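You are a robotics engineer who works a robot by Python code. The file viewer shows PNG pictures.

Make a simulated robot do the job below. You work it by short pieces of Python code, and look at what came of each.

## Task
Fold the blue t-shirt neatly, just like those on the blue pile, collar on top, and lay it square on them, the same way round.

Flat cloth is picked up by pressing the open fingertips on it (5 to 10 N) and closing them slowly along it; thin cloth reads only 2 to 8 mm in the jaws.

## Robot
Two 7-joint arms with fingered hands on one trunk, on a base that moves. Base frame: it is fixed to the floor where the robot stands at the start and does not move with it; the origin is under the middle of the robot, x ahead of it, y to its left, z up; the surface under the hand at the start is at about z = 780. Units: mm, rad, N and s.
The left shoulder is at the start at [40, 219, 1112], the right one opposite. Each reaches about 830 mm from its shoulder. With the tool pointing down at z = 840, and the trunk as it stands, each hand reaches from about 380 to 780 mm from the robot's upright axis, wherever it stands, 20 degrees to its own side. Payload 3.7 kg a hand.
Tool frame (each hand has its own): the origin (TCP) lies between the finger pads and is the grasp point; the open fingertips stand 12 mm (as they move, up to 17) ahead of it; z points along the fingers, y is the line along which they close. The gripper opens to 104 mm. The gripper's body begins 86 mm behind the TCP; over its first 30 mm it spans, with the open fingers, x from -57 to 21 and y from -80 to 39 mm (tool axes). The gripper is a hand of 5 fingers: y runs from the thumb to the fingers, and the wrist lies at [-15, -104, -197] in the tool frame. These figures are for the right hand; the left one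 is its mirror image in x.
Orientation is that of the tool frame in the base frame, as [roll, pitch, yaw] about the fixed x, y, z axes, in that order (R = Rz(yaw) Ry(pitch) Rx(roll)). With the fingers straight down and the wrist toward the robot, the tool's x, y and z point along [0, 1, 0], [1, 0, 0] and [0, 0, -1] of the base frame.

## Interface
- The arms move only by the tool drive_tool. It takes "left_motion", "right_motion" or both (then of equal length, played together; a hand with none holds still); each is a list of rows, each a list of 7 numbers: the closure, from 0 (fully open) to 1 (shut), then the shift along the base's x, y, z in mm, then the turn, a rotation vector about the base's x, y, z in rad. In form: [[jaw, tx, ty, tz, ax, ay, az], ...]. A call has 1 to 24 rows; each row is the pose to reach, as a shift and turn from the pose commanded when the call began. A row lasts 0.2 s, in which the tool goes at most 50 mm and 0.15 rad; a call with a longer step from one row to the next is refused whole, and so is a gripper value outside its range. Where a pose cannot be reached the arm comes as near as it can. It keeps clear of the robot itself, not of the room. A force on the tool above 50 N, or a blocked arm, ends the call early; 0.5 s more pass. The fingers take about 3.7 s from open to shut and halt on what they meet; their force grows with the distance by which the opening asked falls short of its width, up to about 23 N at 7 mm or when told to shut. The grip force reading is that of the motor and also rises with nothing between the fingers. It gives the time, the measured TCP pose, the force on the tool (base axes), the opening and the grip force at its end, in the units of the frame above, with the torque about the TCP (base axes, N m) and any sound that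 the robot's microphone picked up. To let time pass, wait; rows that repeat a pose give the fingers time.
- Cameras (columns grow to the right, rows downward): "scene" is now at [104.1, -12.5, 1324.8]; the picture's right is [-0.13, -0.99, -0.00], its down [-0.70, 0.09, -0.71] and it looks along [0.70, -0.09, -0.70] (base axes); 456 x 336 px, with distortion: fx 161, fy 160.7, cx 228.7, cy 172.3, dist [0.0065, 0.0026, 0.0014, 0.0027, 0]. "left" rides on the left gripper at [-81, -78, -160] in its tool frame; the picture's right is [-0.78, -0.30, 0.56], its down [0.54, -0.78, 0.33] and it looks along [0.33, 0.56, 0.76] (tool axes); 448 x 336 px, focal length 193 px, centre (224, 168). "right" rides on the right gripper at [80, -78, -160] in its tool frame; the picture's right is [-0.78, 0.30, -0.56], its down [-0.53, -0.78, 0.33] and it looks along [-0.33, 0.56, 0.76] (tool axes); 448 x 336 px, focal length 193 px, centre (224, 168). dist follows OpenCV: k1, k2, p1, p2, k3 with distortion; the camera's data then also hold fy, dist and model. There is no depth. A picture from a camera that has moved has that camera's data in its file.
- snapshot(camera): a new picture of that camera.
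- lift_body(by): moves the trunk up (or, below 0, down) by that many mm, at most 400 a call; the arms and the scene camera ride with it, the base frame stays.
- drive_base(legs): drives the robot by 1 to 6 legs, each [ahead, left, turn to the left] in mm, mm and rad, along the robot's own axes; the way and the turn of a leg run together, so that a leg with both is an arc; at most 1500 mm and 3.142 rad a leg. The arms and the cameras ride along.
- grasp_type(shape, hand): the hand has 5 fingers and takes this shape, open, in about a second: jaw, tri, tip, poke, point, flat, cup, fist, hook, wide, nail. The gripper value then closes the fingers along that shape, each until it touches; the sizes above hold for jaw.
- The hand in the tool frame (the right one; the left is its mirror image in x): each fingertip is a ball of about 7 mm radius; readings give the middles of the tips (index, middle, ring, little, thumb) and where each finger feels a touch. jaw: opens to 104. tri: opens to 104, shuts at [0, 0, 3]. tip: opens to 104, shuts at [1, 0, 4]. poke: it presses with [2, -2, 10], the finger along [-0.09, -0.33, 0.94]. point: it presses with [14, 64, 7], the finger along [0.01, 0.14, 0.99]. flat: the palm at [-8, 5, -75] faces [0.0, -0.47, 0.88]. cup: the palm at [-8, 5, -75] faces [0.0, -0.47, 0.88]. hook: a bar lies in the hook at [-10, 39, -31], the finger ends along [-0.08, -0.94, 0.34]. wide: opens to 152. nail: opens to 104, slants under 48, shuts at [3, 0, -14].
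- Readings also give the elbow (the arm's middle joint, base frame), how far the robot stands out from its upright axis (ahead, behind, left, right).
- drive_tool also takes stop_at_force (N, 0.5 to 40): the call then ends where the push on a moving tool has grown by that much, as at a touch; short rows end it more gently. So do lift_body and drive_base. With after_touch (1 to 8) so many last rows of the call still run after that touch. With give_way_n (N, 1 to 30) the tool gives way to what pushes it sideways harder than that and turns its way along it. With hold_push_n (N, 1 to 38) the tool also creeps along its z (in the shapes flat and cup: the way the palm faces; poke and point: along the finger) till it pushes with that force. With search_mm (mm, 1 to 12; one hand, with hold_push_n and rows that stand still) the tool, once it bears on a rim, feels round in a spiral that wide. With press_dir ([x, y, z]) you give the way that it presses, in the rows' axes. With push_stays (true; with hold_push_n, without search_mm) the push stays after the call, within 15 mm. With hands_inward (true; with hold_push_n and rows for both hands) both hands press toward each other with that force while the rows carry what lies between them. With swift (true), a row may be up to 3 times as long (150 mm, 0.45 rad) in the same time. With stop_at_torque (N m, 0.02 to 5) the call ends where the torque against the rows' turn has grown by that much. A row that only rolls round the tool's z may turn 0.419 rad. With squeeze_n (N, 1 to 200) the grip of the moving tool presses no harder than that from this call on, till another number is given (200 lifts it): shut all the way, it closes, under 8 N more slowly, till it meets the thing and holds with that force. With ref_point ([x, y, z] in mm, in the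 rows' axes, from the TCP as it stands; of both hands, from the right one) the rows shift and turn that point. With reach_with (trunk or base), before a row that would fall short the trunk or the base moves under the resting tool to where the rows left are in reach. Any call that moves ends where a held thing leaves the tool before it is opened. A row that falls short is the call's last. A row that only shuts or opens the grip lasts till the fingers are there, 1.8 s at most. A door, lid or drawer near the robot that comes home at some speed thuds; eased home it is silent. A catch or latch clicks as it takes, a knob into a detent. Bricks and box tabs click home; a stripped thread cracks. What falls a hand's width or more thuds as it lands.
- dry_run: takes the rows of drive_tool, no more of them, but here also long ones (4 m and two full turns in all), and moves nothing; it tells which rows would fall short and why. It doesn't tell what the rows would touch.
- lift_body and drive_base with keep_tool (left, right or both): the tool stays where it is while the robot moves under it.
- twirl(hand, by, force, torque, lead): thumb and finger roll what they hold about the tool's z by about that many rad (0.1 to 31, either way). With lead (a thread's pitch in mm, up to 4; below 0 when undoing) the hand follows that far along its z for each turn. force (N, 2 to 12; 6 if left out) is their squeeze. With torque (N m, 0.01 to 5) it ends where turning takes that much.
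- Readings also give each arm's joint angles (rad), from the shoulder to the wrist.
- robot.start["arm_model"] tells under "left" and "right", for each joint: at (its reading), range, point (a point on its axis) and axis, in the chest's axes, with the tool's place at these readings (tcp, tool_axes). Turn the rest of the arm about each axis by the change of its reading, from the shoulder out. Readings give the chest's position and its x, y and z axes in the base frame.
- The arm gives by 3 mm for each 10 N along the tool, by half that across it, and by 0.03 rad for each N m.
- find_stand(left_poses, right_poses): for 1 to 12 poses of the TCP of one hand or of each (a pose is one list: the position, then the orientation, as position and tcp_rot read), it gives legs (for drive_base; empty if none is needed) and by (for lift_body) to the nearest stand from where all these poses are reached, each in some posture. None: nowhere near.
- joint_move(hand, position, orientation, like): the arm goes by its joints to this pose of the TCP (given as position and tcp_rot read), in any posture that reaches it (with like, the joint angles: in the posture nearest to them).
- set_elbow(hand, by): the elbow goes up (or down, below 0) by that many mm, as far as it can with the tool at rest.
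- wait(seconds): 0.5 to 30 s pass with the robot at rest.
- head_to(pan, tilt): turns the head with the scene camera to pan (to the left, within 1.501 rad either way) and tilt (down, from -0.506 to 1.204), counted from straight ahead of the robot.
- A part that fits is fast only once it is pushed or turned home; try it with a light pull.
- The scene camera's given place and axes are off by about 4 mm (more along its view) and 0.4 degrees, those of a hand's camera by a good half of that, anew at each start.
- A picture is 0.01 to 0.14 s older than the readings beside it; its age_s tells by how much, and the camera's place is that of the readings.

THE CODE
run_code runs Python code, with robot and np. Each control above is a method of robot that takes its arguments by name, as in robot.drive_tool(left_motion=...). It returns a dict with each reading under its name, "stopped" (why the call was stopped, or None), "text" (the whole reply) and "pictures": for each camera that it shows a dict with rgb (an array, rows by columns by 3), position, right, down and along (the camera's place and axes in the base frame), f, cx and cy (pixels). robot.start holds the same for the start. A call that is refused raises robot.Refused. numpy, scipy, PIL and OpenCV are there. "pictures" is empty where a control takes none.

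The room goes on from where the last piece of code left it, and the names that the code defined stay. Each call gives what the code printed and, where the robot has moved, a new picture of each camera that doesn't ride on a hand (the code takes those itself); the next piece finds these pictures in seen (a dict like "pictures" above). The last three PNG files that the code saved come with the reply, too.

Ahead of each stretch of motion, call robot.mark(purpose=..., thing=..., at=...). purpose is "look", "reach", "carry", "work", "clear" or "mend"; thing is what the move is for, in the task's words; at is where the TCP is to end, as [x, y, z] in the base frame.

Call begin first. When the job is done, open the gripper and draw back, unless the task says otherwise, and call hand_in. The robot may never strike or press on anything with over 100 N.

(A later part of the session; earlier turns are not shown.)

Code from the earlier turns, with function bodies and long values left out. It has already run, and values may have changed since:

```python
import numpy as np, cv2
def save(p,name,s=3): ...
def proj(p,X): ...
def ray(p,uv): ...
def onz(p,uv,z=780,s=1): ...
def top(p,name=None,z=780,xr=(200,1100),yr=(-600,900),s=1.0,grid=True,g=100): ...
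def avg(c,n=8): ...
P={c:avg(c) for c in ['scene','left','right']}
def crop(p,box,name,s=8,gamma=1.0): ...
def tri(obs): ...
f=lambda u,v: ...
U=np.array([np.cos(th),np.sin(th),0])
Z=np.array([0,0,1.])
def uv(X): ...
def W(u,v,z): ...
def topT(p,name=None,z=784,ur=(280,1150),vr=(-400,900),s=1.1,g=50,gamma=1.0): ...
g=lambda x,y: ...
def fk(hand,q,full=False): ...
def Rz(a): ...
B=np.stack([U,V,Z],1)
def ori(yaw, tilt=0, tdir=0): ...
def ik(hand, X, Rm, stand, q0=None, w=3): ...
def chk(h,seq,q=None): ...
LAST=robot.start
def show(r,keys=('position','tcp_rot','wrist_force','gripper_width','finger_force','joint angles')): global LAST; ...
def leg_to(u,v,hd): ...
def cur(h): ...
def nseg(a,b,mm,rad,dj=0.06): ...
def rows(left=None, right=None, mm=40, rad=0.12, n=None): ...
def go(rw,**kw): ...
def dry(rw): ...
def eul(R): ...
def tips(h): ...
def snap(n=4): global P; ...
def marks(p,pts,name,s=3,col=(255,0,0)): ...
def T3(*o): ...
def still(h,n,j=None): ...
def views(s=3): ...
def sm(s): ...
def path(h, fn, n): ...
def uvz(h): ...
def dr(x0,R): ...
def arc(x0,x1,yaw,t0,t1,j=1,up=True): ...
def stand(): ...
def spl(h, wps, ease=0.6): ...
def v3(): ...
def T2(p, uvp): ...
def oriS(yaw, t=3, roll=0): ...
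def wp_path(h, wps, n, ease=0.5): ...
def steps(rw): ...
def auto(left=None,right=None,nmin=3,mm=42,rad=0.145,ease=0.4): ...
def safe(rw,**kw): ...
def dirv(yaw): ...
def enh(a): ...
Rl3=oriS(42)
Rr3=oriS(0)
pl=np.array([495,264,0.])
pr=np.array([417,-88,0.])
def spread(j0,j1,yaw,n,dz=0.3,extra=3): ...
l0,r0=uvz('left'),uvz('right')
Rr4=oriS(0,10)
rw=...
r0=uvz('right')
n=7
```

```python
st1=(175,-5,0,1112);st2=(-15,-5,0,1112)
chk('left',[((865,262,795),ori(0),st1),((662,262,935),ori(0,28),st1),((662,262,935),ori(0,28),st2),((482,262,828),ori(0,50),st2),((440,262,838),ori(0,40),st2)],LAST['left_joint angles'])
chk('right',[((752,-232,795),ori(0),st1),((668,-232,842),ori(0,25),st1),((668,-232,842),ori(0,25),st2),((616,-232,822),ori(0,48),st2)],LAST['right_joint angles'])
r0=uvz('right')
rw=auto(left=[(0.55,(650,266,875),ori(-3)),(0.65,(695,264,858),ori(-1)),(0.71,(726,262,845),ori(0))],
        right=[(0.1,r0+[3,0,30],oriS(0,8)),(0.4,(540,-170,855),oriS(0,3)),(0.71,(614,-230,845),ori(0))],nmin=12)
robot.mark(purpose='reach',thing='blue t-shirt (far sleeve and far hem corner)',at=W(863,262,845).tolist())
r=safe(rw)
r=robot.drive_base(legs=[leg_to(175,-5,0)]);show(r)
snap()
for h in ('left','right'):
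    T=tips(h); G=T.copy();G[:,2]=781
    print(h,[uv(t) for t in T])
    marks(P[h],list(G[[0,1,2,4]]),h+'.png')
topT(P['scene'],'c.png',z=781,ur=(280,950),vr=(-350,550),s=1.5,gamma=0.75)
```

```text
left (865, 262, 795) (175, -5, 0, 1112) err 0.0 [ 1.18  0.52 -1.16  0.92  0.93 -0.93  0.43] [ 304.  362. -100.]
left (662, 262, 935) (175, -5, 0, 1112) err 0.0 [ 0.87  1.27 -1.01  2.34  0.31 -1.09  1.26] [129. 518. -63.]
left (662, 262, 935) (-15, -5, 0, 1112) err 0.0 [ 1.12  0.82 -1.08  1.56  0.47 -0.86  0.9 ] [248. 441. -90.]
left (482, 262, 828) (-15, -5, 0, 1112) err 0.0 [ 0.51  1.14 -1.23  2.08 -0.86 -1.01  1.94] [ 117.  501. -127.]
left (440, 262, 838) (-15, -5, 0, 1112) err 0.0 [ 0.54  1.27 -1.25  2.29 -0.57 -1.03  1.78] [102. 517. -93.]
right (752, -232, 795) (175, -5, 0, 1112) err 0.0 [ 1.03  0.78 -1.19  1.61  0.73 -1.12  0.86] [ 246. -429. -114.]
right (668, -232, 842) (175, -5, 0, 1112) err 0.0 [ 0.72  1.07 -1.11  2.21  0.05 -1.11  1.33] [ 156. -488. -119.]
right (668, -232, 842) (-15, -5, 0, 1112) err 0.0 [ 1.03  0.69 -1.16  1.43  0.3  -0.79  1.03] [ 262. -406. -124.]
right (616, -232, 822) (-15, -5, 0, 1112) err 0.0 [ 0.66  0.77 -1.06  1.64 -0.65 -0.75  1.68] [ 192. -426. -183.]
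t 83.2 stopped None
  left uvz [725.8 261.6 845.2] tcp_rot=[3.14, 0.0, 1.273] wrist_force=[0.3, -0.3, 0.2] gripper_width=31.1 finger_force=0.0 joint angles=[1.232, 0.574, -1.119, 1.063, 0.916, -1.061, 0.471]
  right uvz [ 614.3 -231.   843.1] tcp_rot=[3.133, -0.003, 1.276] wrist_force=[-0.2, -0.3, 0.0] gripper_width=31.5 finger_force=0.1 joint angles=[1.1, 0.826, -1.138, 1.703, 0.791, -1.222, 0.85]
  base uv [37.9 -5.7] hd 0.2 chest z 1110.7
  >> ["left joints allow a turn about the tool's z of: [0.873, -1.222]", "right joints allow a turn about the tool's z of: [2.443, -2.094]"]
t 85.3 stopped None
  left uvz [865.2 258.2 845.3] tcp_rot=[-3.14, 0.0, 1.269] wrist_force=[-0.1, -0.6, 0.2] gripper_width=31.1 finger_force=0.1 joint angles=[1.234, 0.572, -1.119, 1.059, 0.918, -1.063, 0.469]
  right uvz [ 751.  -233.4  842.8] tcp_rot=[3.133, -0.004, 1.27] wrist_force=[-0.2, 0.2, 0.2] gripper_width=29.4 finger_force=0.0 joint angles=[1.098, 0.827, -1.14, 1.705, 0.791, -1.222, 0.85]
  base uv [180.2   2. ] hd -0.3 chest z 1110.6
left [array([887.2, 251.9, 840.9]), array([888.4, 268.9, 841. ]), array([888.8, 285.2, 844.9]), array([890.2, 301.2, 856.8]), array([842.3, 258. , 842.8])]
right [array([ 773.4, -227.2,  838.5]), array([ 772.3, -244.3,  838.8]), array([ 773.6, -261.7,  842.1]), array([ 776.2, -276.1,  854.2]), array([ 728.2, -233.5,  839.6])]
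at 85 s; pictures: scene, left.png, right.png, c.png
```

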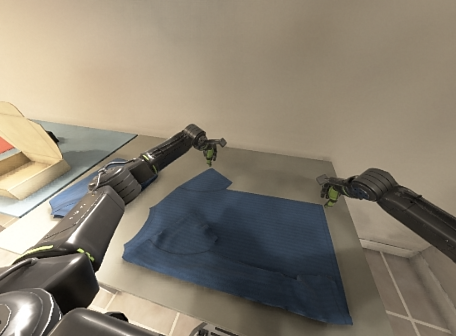

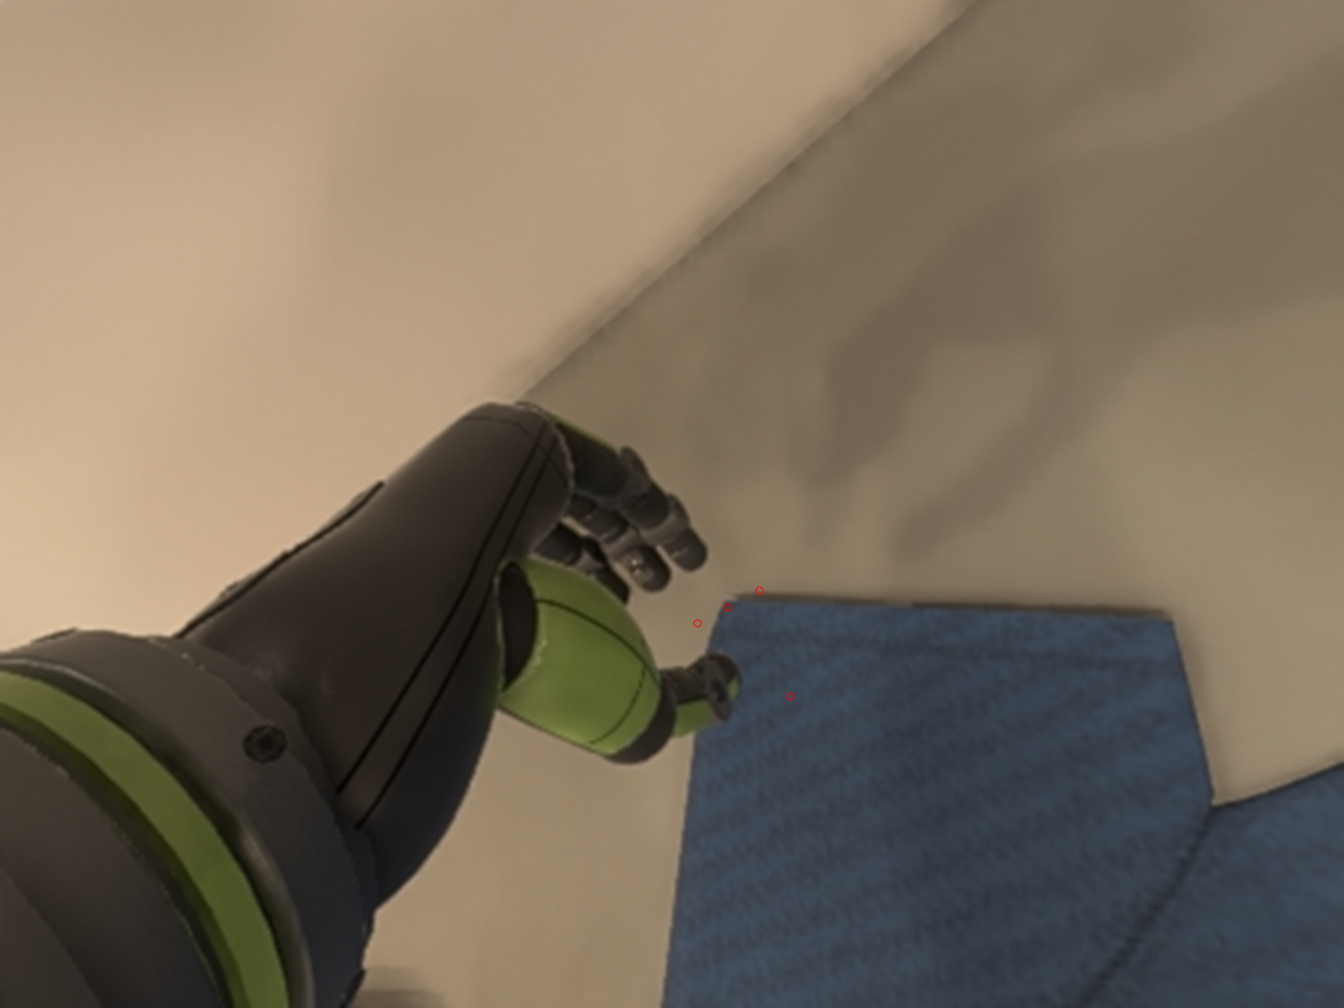

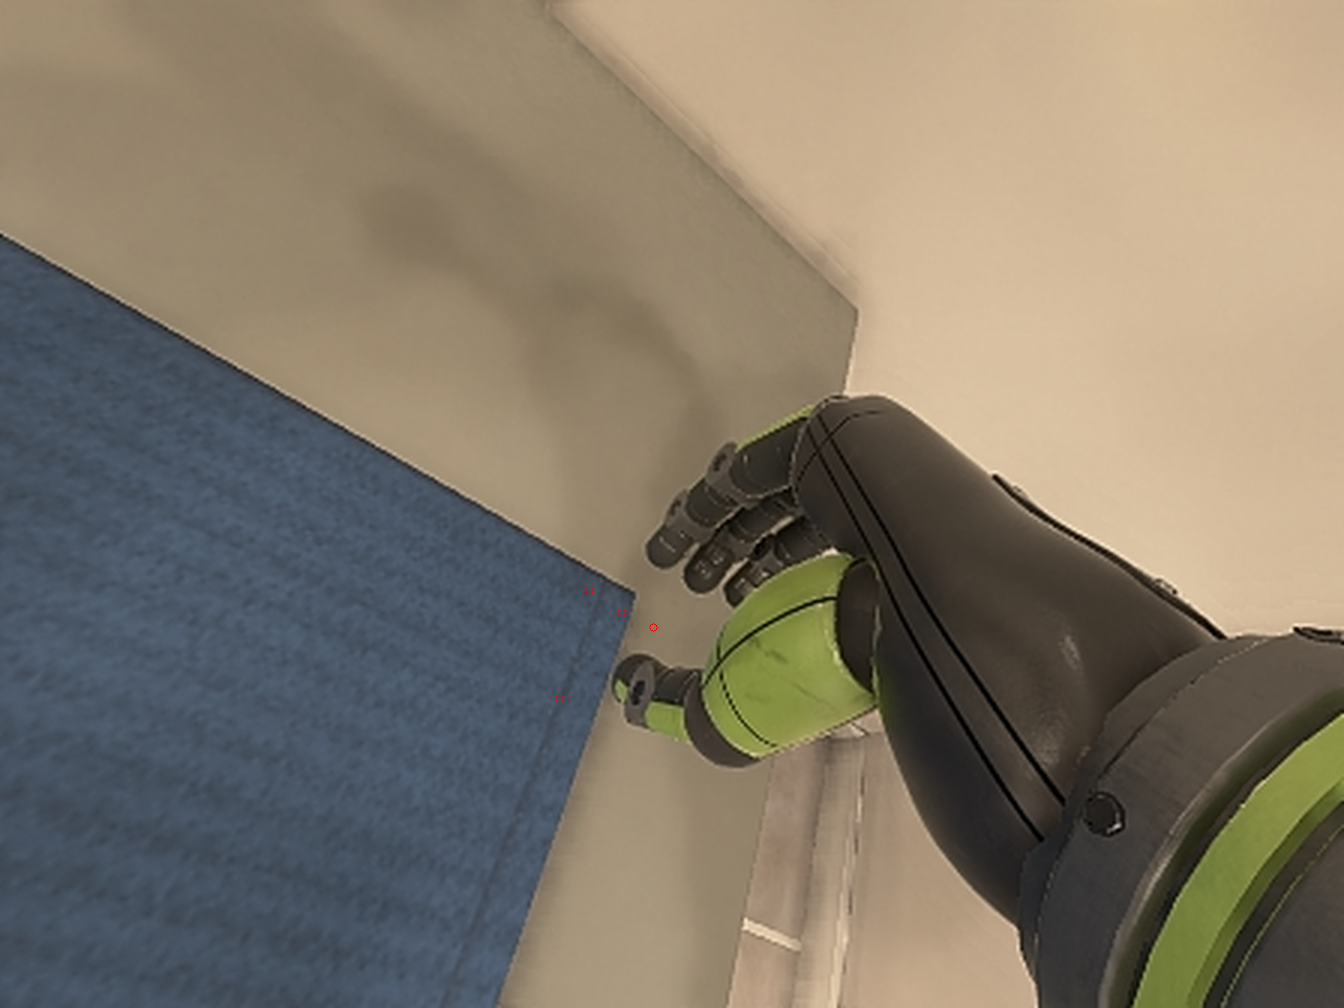

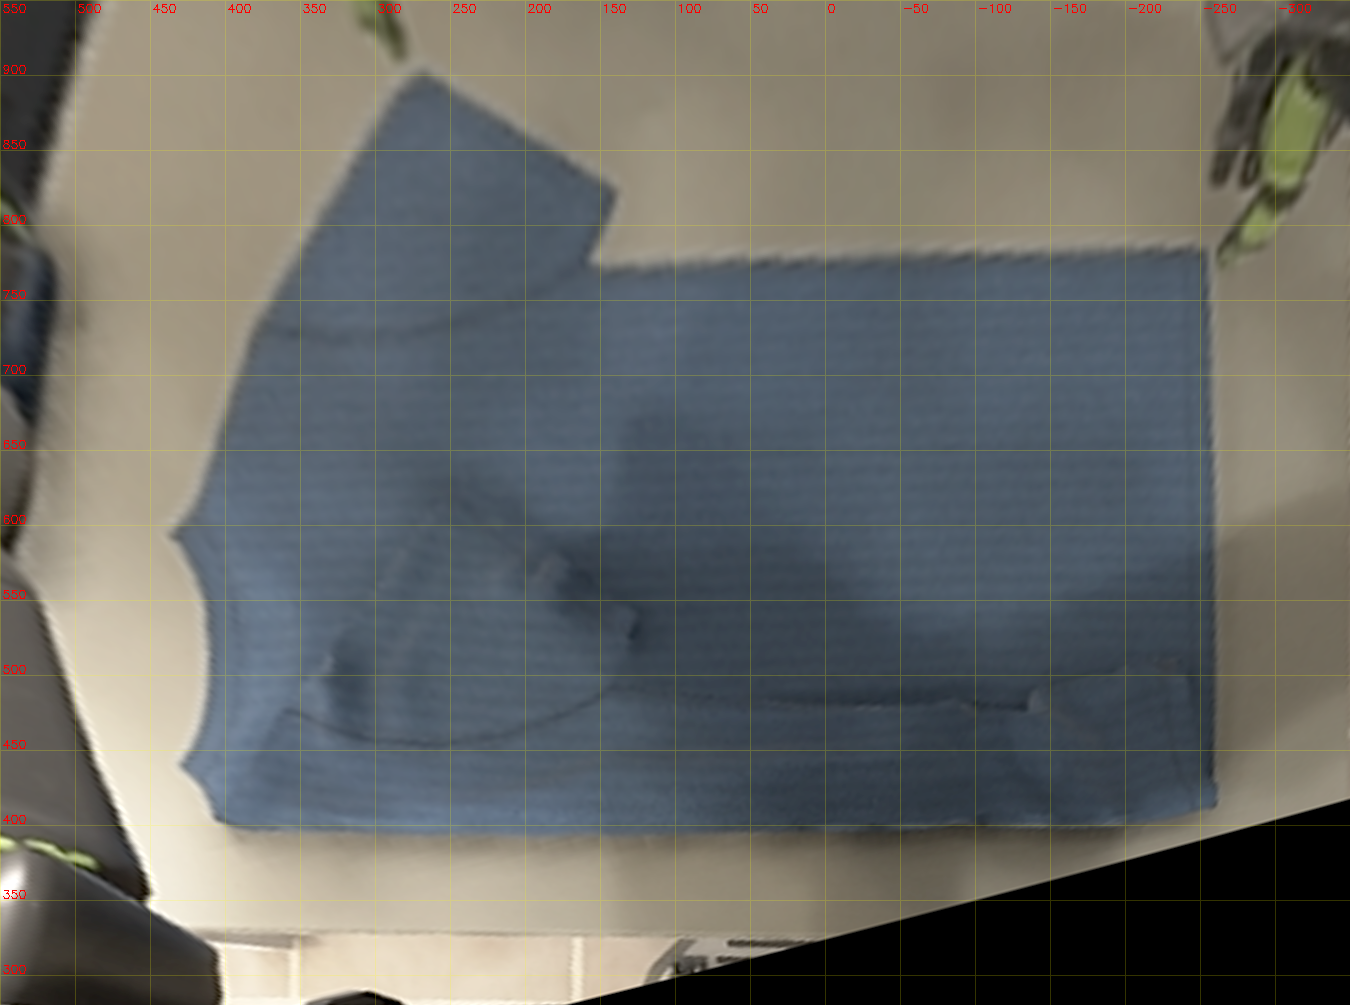

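```python
robot.mark(purpose='reach',thing='blue t-shirt (far sleeve and far hem corner)',at=W(857,260,791).tolist())
r=safe(auto(left=[(0.71,(857,260,795.5),ori(0))],right=[(0.71,(753,-227,795.5),ori(0))],nmin=5))
r=go({'left_motion':still('left',5),'right_motion':still('right',5)},hold_push_n=7,press_dir=[0,0,-1])
robot.mark(purpose='work',thing='blue t-shirt (pinch up the far edge)',at=W(847,260,791).tolist())
n=9
Cl=[[0.71+0.29*(i+1)/n,*map(float,-U*9*(i+1)/n),0,0,0] for i in range(n)]; Cl+=[Cl[-1]]*2
r=go({'left_motion':Cl,'right_motion':Cl},hold_push_n=7,press_dir=[0,0,-1])
print([ (k,r[k]) for k in r if 'touch' in k or 'fingertips' in k])
snap();crop(P['left'],(170,140,330,260),'a.png',7,0.6);crop(P['right'],(130,140,290,260),'b.png',7,0.6)
```

```text
t 86.8 stopped None
  left uvz [856.7 259.8 795.5] tcp_rot=[-3.14, 0.0, 1.269] wrist_force=[0.5, -0.4, -0.1] gripper_width=31.1 finger_force=0.0 joint angles=[1.143, 0.574, -1.124, 1.056, 0.874, -0.977, 0.494]
  right uvz [ 753.3 -226.8  795.7] tcp_rot=[-3.14, 0.0, 1.27] wrist_force=[-0.4, -0.3, 0.0] gripper_width=29.4 finger_force=0.0 joint angles=[1.025, 0.784, -1.164, 1.641, 0.716, -1.147, 0.869]
  base uv [180.1   2.1] hd -0.3 chest z 1110.6
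  >> ["left joints allow a turn about the tool's z of: [0.873, -1.222]", "right joints allow a turn about the tool's z of: [2.269, -1.92]"]
t 88.3 stopped None
  left uvz [857.2 259.6 789.9] tcp_rot=[3.14, 0.003, 1.271] wrist_force=[-0.5, -0.4, 8.0] gripper_width=29.4 finger_force=0.0 joint angles=[1.134, 0.56, -1.122, 1.028, 0.871, -0.956, 0.483]
  right uvz [ 752.8 -226.8  790.1] tcp_rot=[3.141, -0.002, 1.27] wrist_force=[-1.0, -0.7, 7.7] gripper_width=32.2 finger_force=2.5 joint angles=[1.014, 0.777, -1.166, 1.623, 0.709, -1.131, 0.866]
  base uv [180.1   2.1] hd -0.3 chest z 1110.8
  >> ["left joints allow a turn about the tool's z of: [0.698, -1.222]", "right joints allow a turn about the tool's z of: [2.269, -1.92]"]
t 91.2 stopped None
  left uvz [849.7 258.4 788.5] tcp_rot=[3.131, 0.005, 1.269] wrist_force=[0.9, -1.3, 7.6] gripper_width=5.1 finger_force=23.0 joint angles=[1.114, 0.592, -1.119, 1.096, 0.85, -0.963, 0.522]
  right uvz [ 745.7 -226.5  789.7] tcp_rot=[3.131, -0.003, 1.271] wrist_force=[2.1, -0.4, 7.4] gripper_width=6.2 finger_force=22.9 joint angles=[0.997, 0.796, -1.162, 1.669, 0.688, -1.134, 0.892]
  base uv [180.2   2. ] hd -0.3 chest z 1110.8
  >> ["left joints allow a turn about the tool's z of: [0.873, -1.222]", "right joints allow a turn about the tool's z of: [2.269, -2.094]"]
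[('left_fingertips', [[-5.0, 10.2, 2.7], [9.7, 8.1, 3.4], [26.4, 6.0, -0.3], [43.8, 8.1, -12.3], [-0.5, 3.7, -1.8]]), ('right_fingertips', [[5.9, 11.3, 4.3], [-11.2, 11.2, 3.9], [-27.1, 5.9, 0.9], [-42.0, 8.5, -12.0], [2.1, -3.4, 0.4]])]
at 91 s; pictures: scene, a.png, b.png
```

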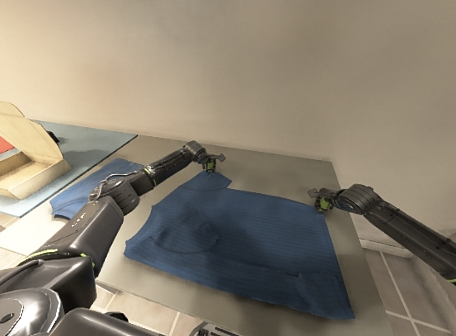

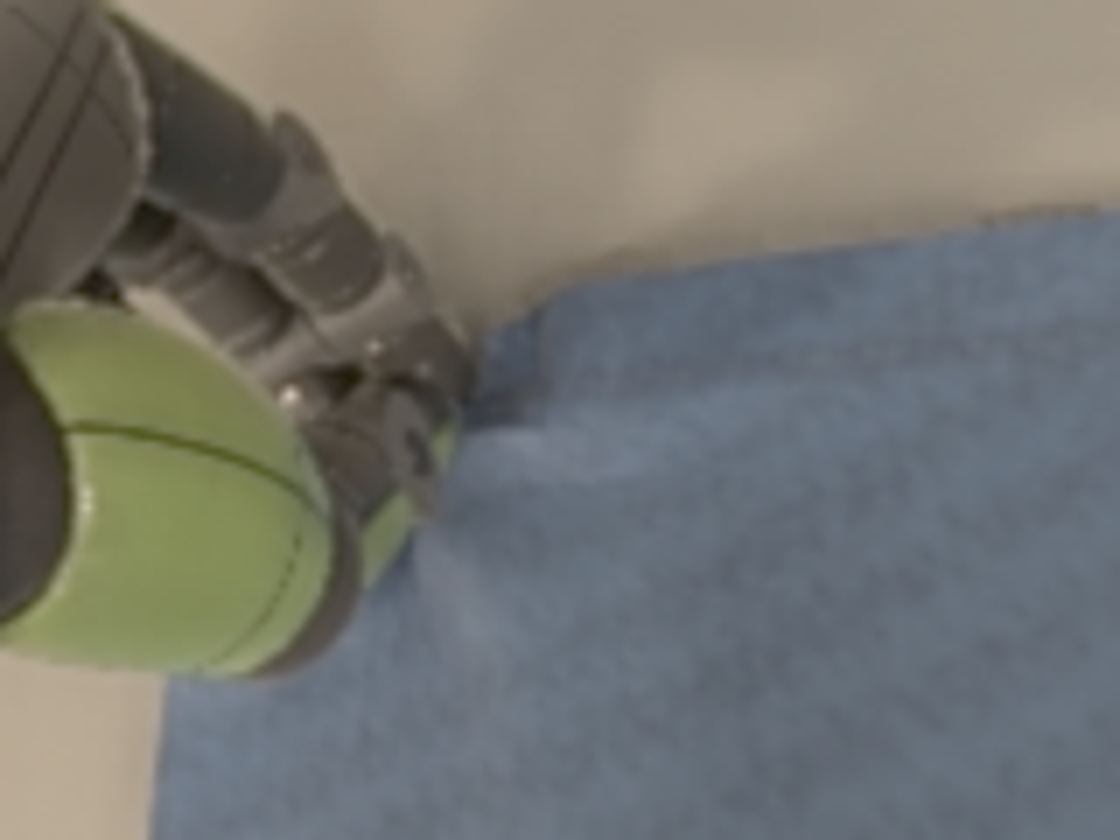

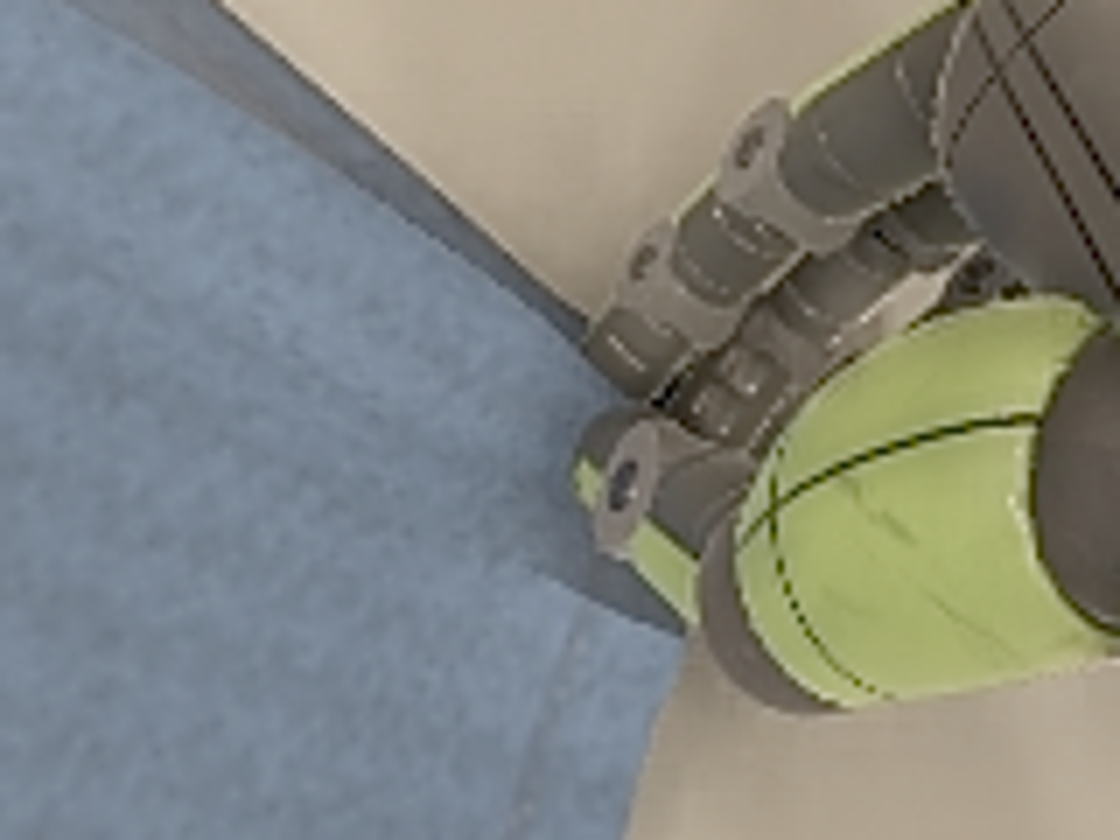

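```python
l0,r0=uvz('left'),uvz('right')
robot.mark(purpose='work',thing='blue t-shirt (fold the far side over)',at=W(482,260,828).tolist())
r=go(auto(left=[(1,l0+[-6,0,28],ori(0,3))],right=[(1,r0+[-6,0,22],ori(0,3))],nmin=4))
print([ (k,r[k]) for k in r if 'touch' in k or 'fingertips' in k])
snap();crop(P['left'],(150,120,370,290),'a.png',5,0.6);crop(P['right'],(80,120,300,290),'b.png',5,0.6);topT(P['scene'],'c.png',z=781,ur=(280,950),vr=(-350,550),s=1.5,gamma=0.75)
```

```text
t 92.4 stopped None
  left uvz [841.6 259.7 810.7] tcp_rot=[3.1, 0.0, 1.268] wrist_force=[0.4, -0.2, -0.5] gripper_width=2.8 finger_force=23.2 joint angles=[1.114, 0.651, -1.105, 1.223, 0.817, -1.004, 0.581]
  right uvz [ 737.4 -227.1  806.6] tcp_rot=[3.104, 0.002, 1.271] wrist_force=[0.1, -0.3, 0.2] gripper_width=6.0 finger_force=22.6 joint angles=[0.997, 0.834, -1.147, 1.754, 0.667, -1.168, 0.925]
  base uv [180.1   2.1] hd -0.3 chest z 1110.4
  >> ["left joints allow a turn about the tool's z of: [1.047, -1.396]", "right joints allow a turn about the tool's z of: [2.618, -2.269]"]
[('left_fingertips', [[-6.9, 8.3, 3.5], [10.7, 7.0, 3.6], [26.9, 3.9, -0.6], [43.1, 5.8, -11.7], [-0.5, 3.7, -1.8]]), ('right_fingertips', [[5.9, 11.3, 4.3], [-10.2, 10.5, 4.4], [-26.6, 4.9, 1.3], [-41.8, 6.9, -12.3], [2.1, -3.4, 0.4]])]
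at 93 s; pictures: scene, a.png, b.png, c.png
```

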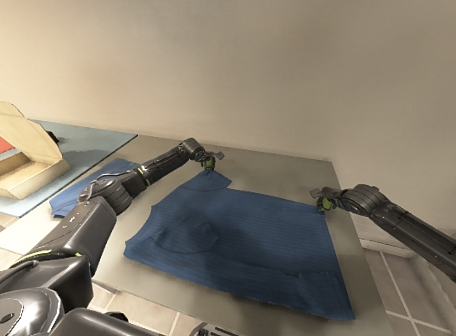

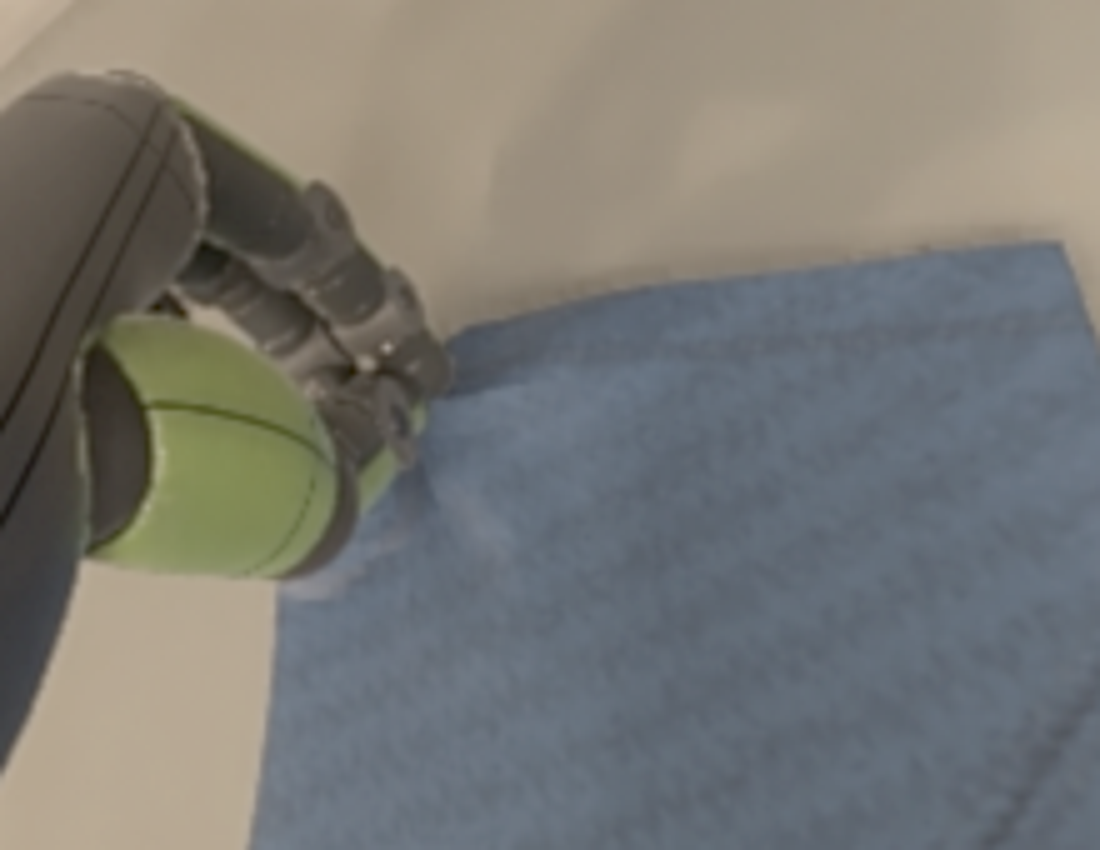

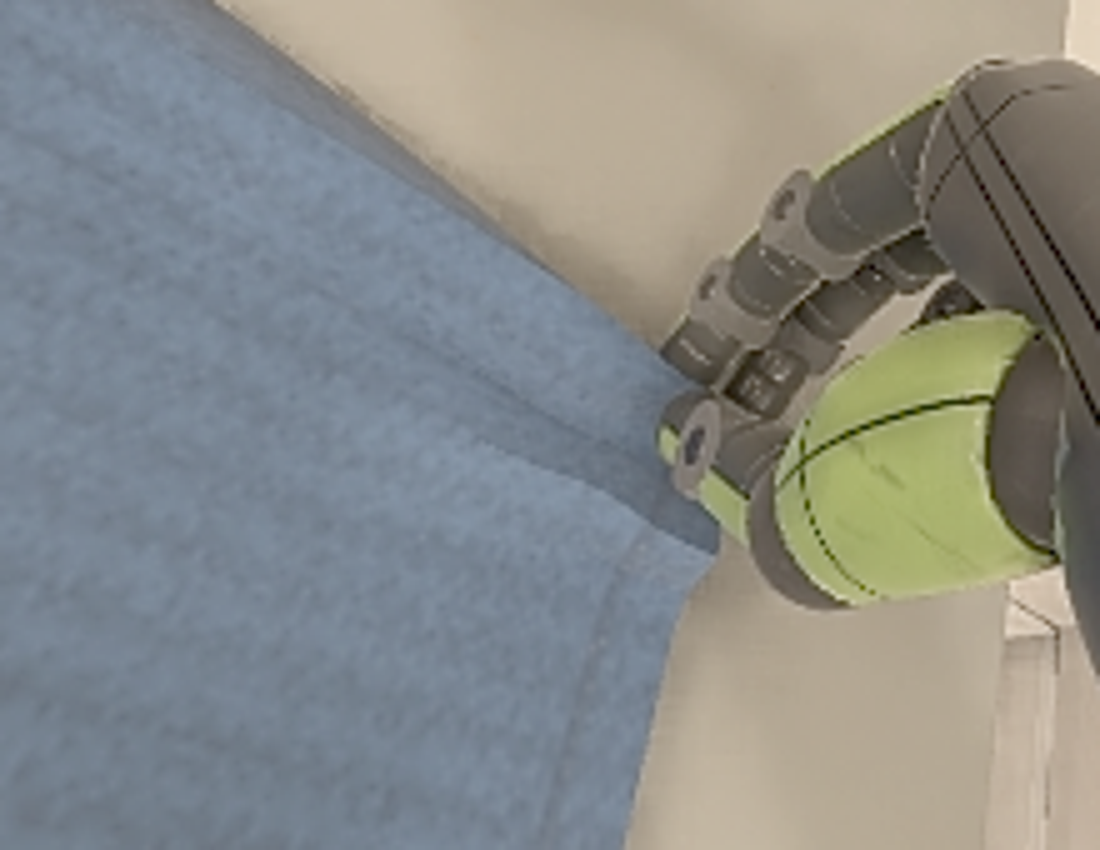

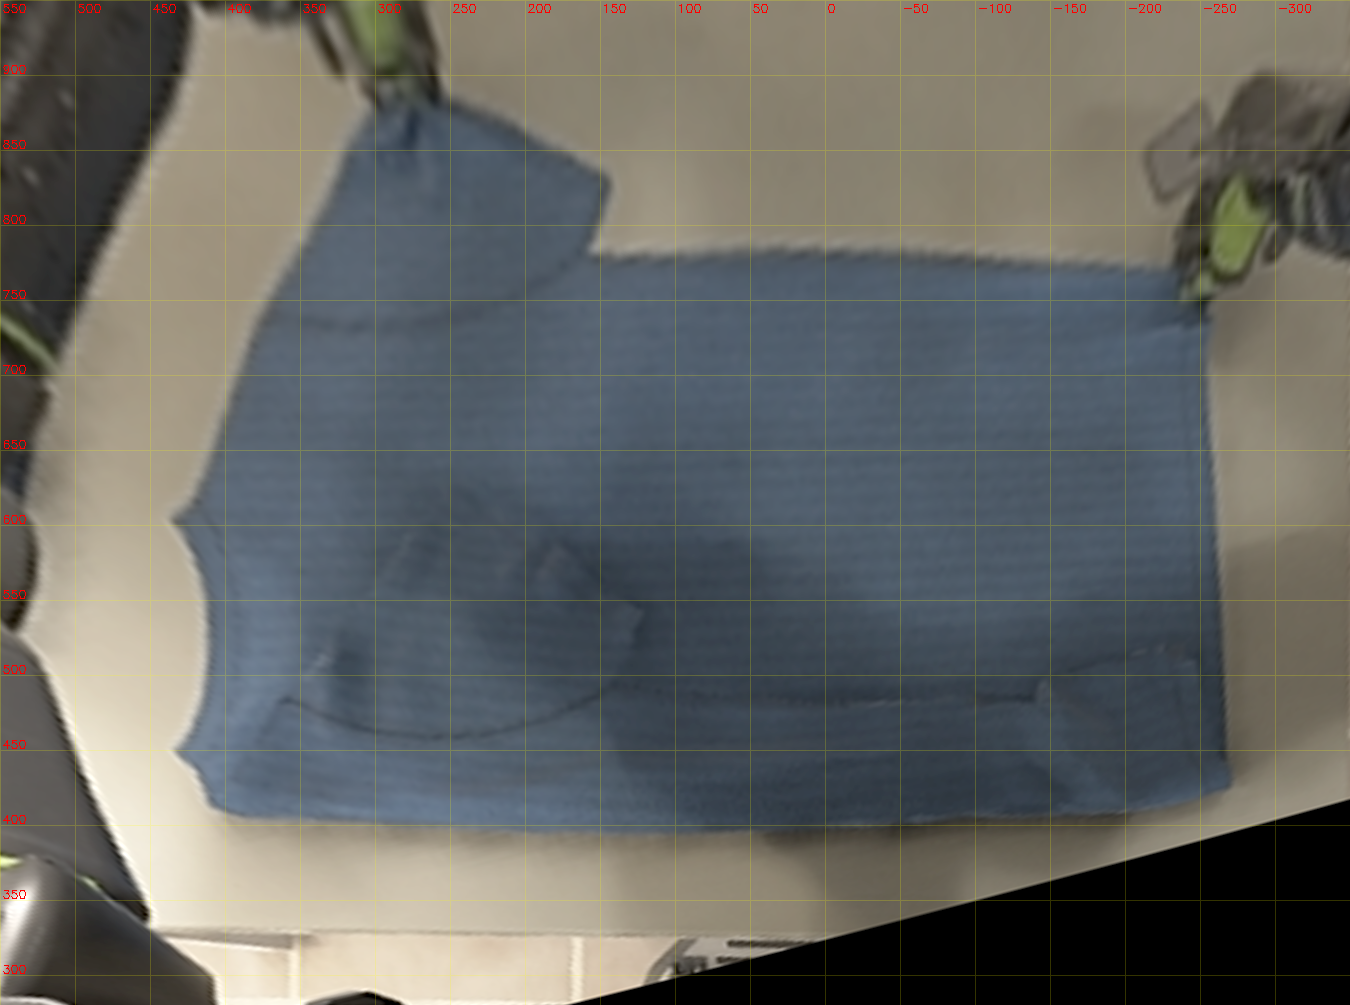

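```python
rw=auto(left=[(1,(805,260,868),ori(0,10)),(1,(745,260,918),ori(0,19)),(1,(672,260,938),ori(0,28))],
        right=[(1,(724,-227,826),ori(0,10)),(1,(705,-227,843),ori(0,18)),(1,(680,-227,851),ori(0,26))],nmin=11)
r=safe(rw)
v3()
```

```text
t 95.8 stopped None
  left uvz [672.5 261.1 938. ] tcp_rot=[2.651, -0.003, 1.275] wrist_force=[0.5, -0.4, -0.1] gripper_width=2.8 finger_force=22.6 joint angles=[0.846, 1.243, -0.956, 2.332, 0.326, -1.121, 1.227]
  right uvz [ 681.5 -226.9  850.9] tcp_rot=[2.684, 0.003, 1.269] wrist_force=[0.0, 0.1, 0.2] gripper_width=3.9 finger_force=22.9 joint angles=[0.737, 1.049, -1.093, 2.206, 0.058, -1.121, 1.311]
  base uv [180.1   2.1] hd -0.3 chest z 1110.8
  >> ["left joints allow a turn about the tool's z of: [4.189, -1.745]", "right joints allow a turn about the tool's z of: [1.745, -0.873]"]
at 96 s; pictures: scene, c.png, left.png, right.png
```

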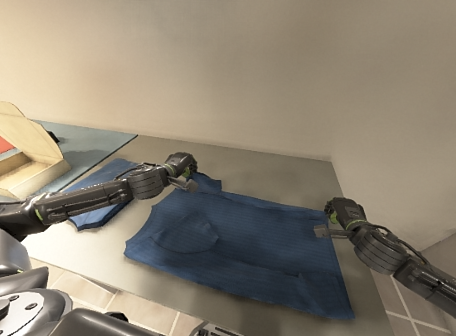

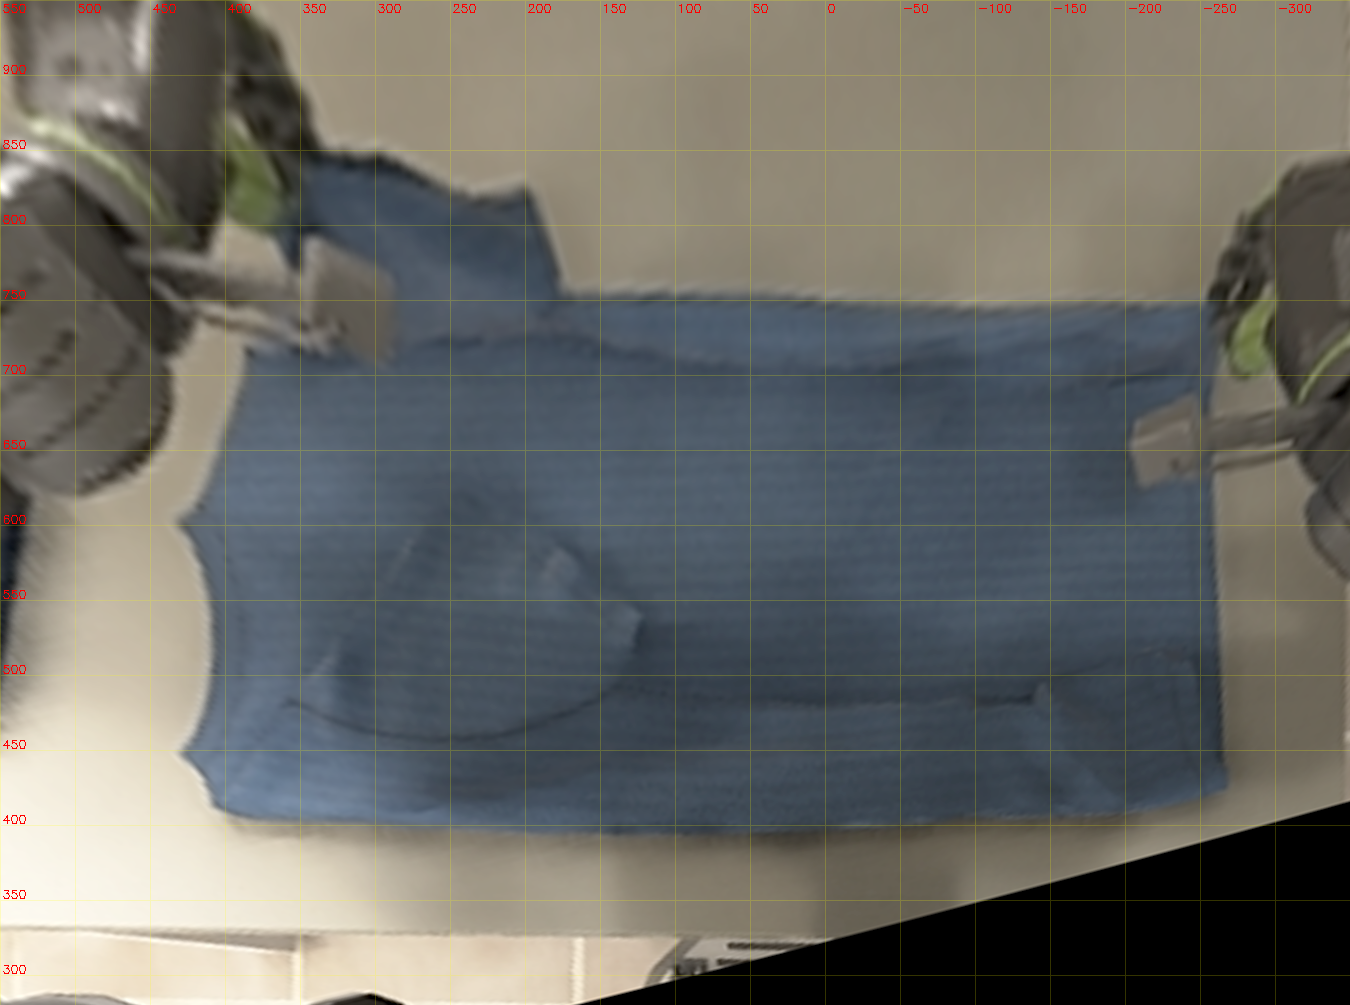

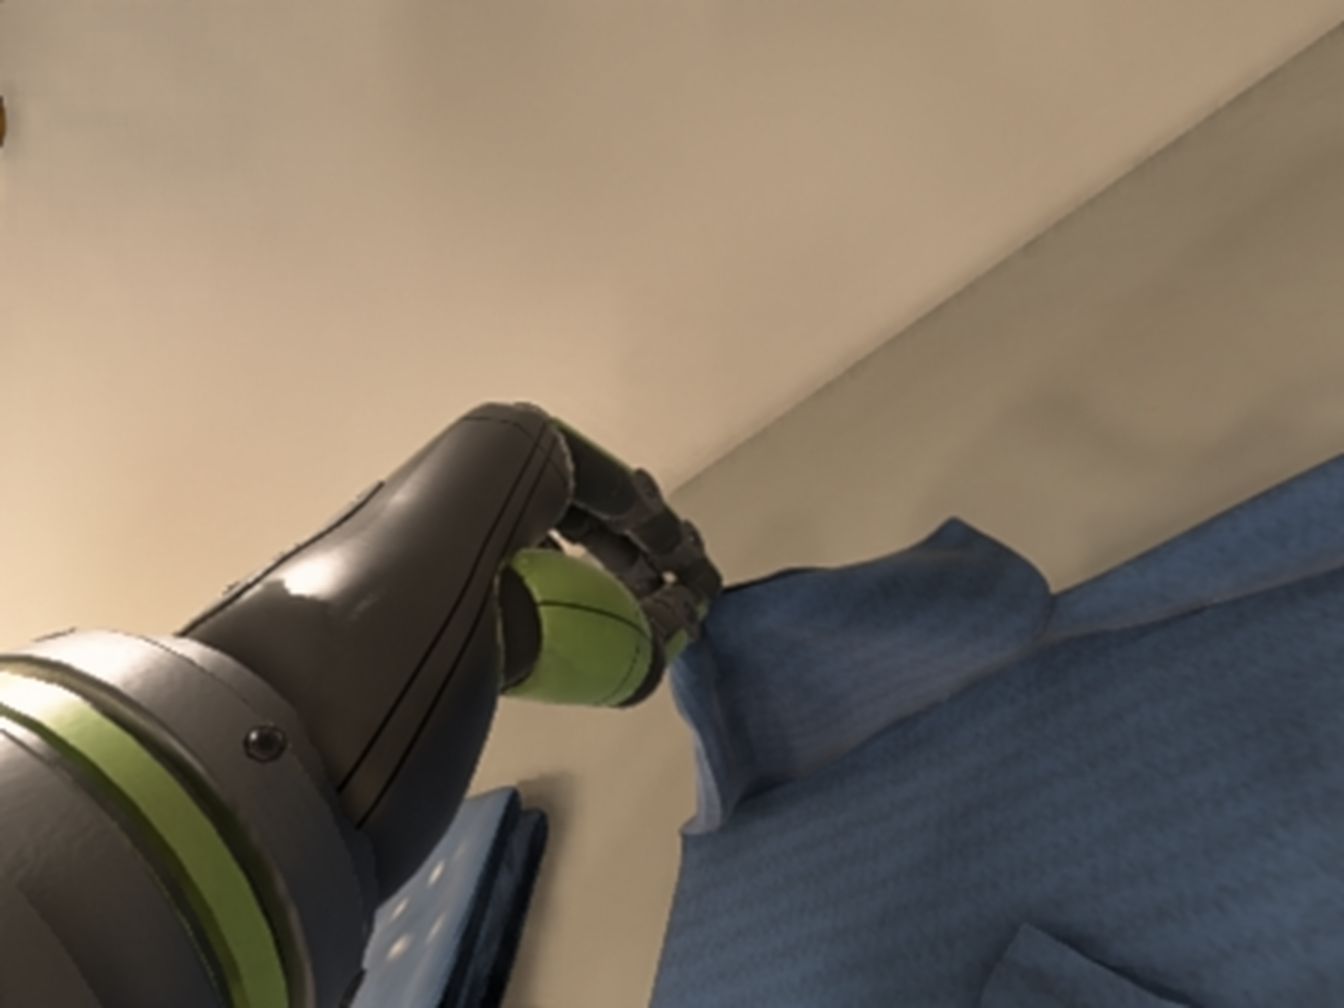

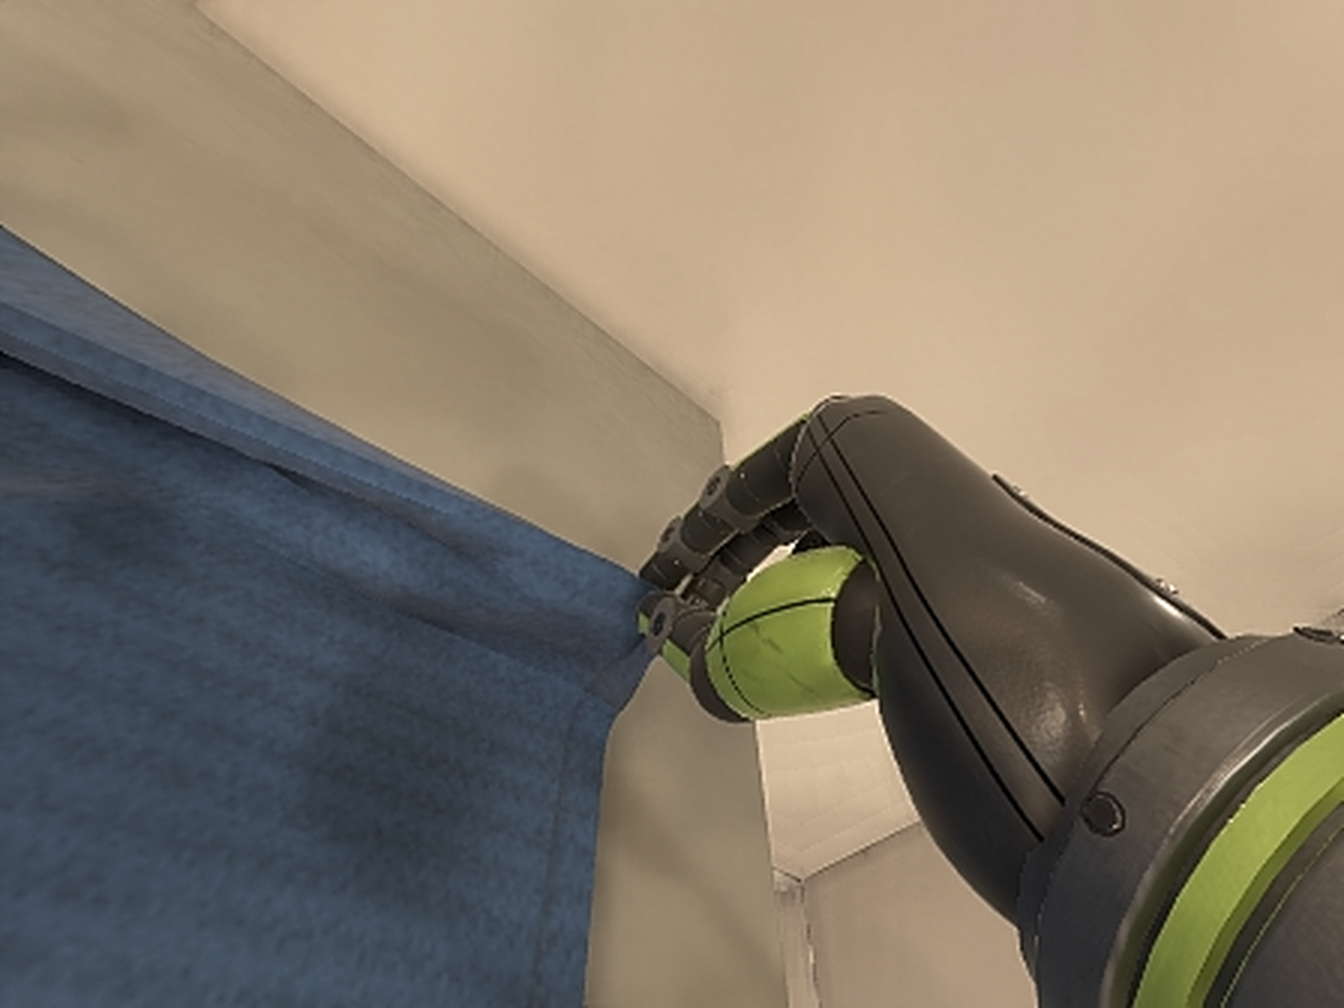

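```python
r=robot.drive_base(legs=[leg_to(-10,0,0)],keep_tool='both');show(r)
rw=auto(left=[(1,(610,260,925),ori(0,35)),(1,(550,260,885),ori(0,43)),(1,(512,260,838),ori(0,50))],
        right=[(1,(660,-227,848),ori(0,33)),(1,(638,-227,838),ori(0,41)),(1,(620,-227,824),ori(0,48))],nmin=11)
r=safe(rw)
v3()
```

```text
t 103.1 stopped None
  left uvz [678.  259.5 938. ] tcp_rot=[2.653, 0.0, 1.279] wrist_force=[0.2, -0.2, -0.5] gripper_width=2.8 finger_force=23.3 joint angles=[1.115, 0.798, -1.035, 1.552, 0.459, -0.881, 0.878]
  right uvz [ 685.4 -228.5  851.3] tcp_rot=[2.684, 0.003, 1.265] wrist_force=[-0.1, 0.2, -0.2] gripper_width=3.9 finger_force=22.9 joint angles=[1.028, 0.672, -1.122, 1.428, 0.278, -0.803, 1.019]
  base uv [-10.7  -2.4] hd 0.0 chest z 1111.7
t 105.7 stopped None
  left uvz [512.3 260.3 838. ] tcp_rot=[2.269, 0.001, 1.271] wrist_force=[0.5, 0.0, -0.7] gripper_width=2.5 finger_force=22.6 joint angles=[0.284, 1.038, -0.867, 2.053, -0.791, -0.857, 1.758]
  right uvz [ 619.7 -226.5  824.1] tcp_rot=[2.304, -0.001, 1.272] wrist_force=[0.0, -0.4, 0.3] gripper_width=3.0 finger_force=23.0 joint angles=[0.562, 0.733, -0.923, 1.677, -0.634, -0.721, 1.567]
  base uv [-10.6  -2.3] hd 0.0 chest z 1112.0
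  >> ["left joints allow a turn about the tool's z of: [5.236, -2.793]", "right joints allow a turn about the tool's z of: [3.491, -5.411]"]
at 106 s; pictures: scene, c.png, left.png, right.png
```

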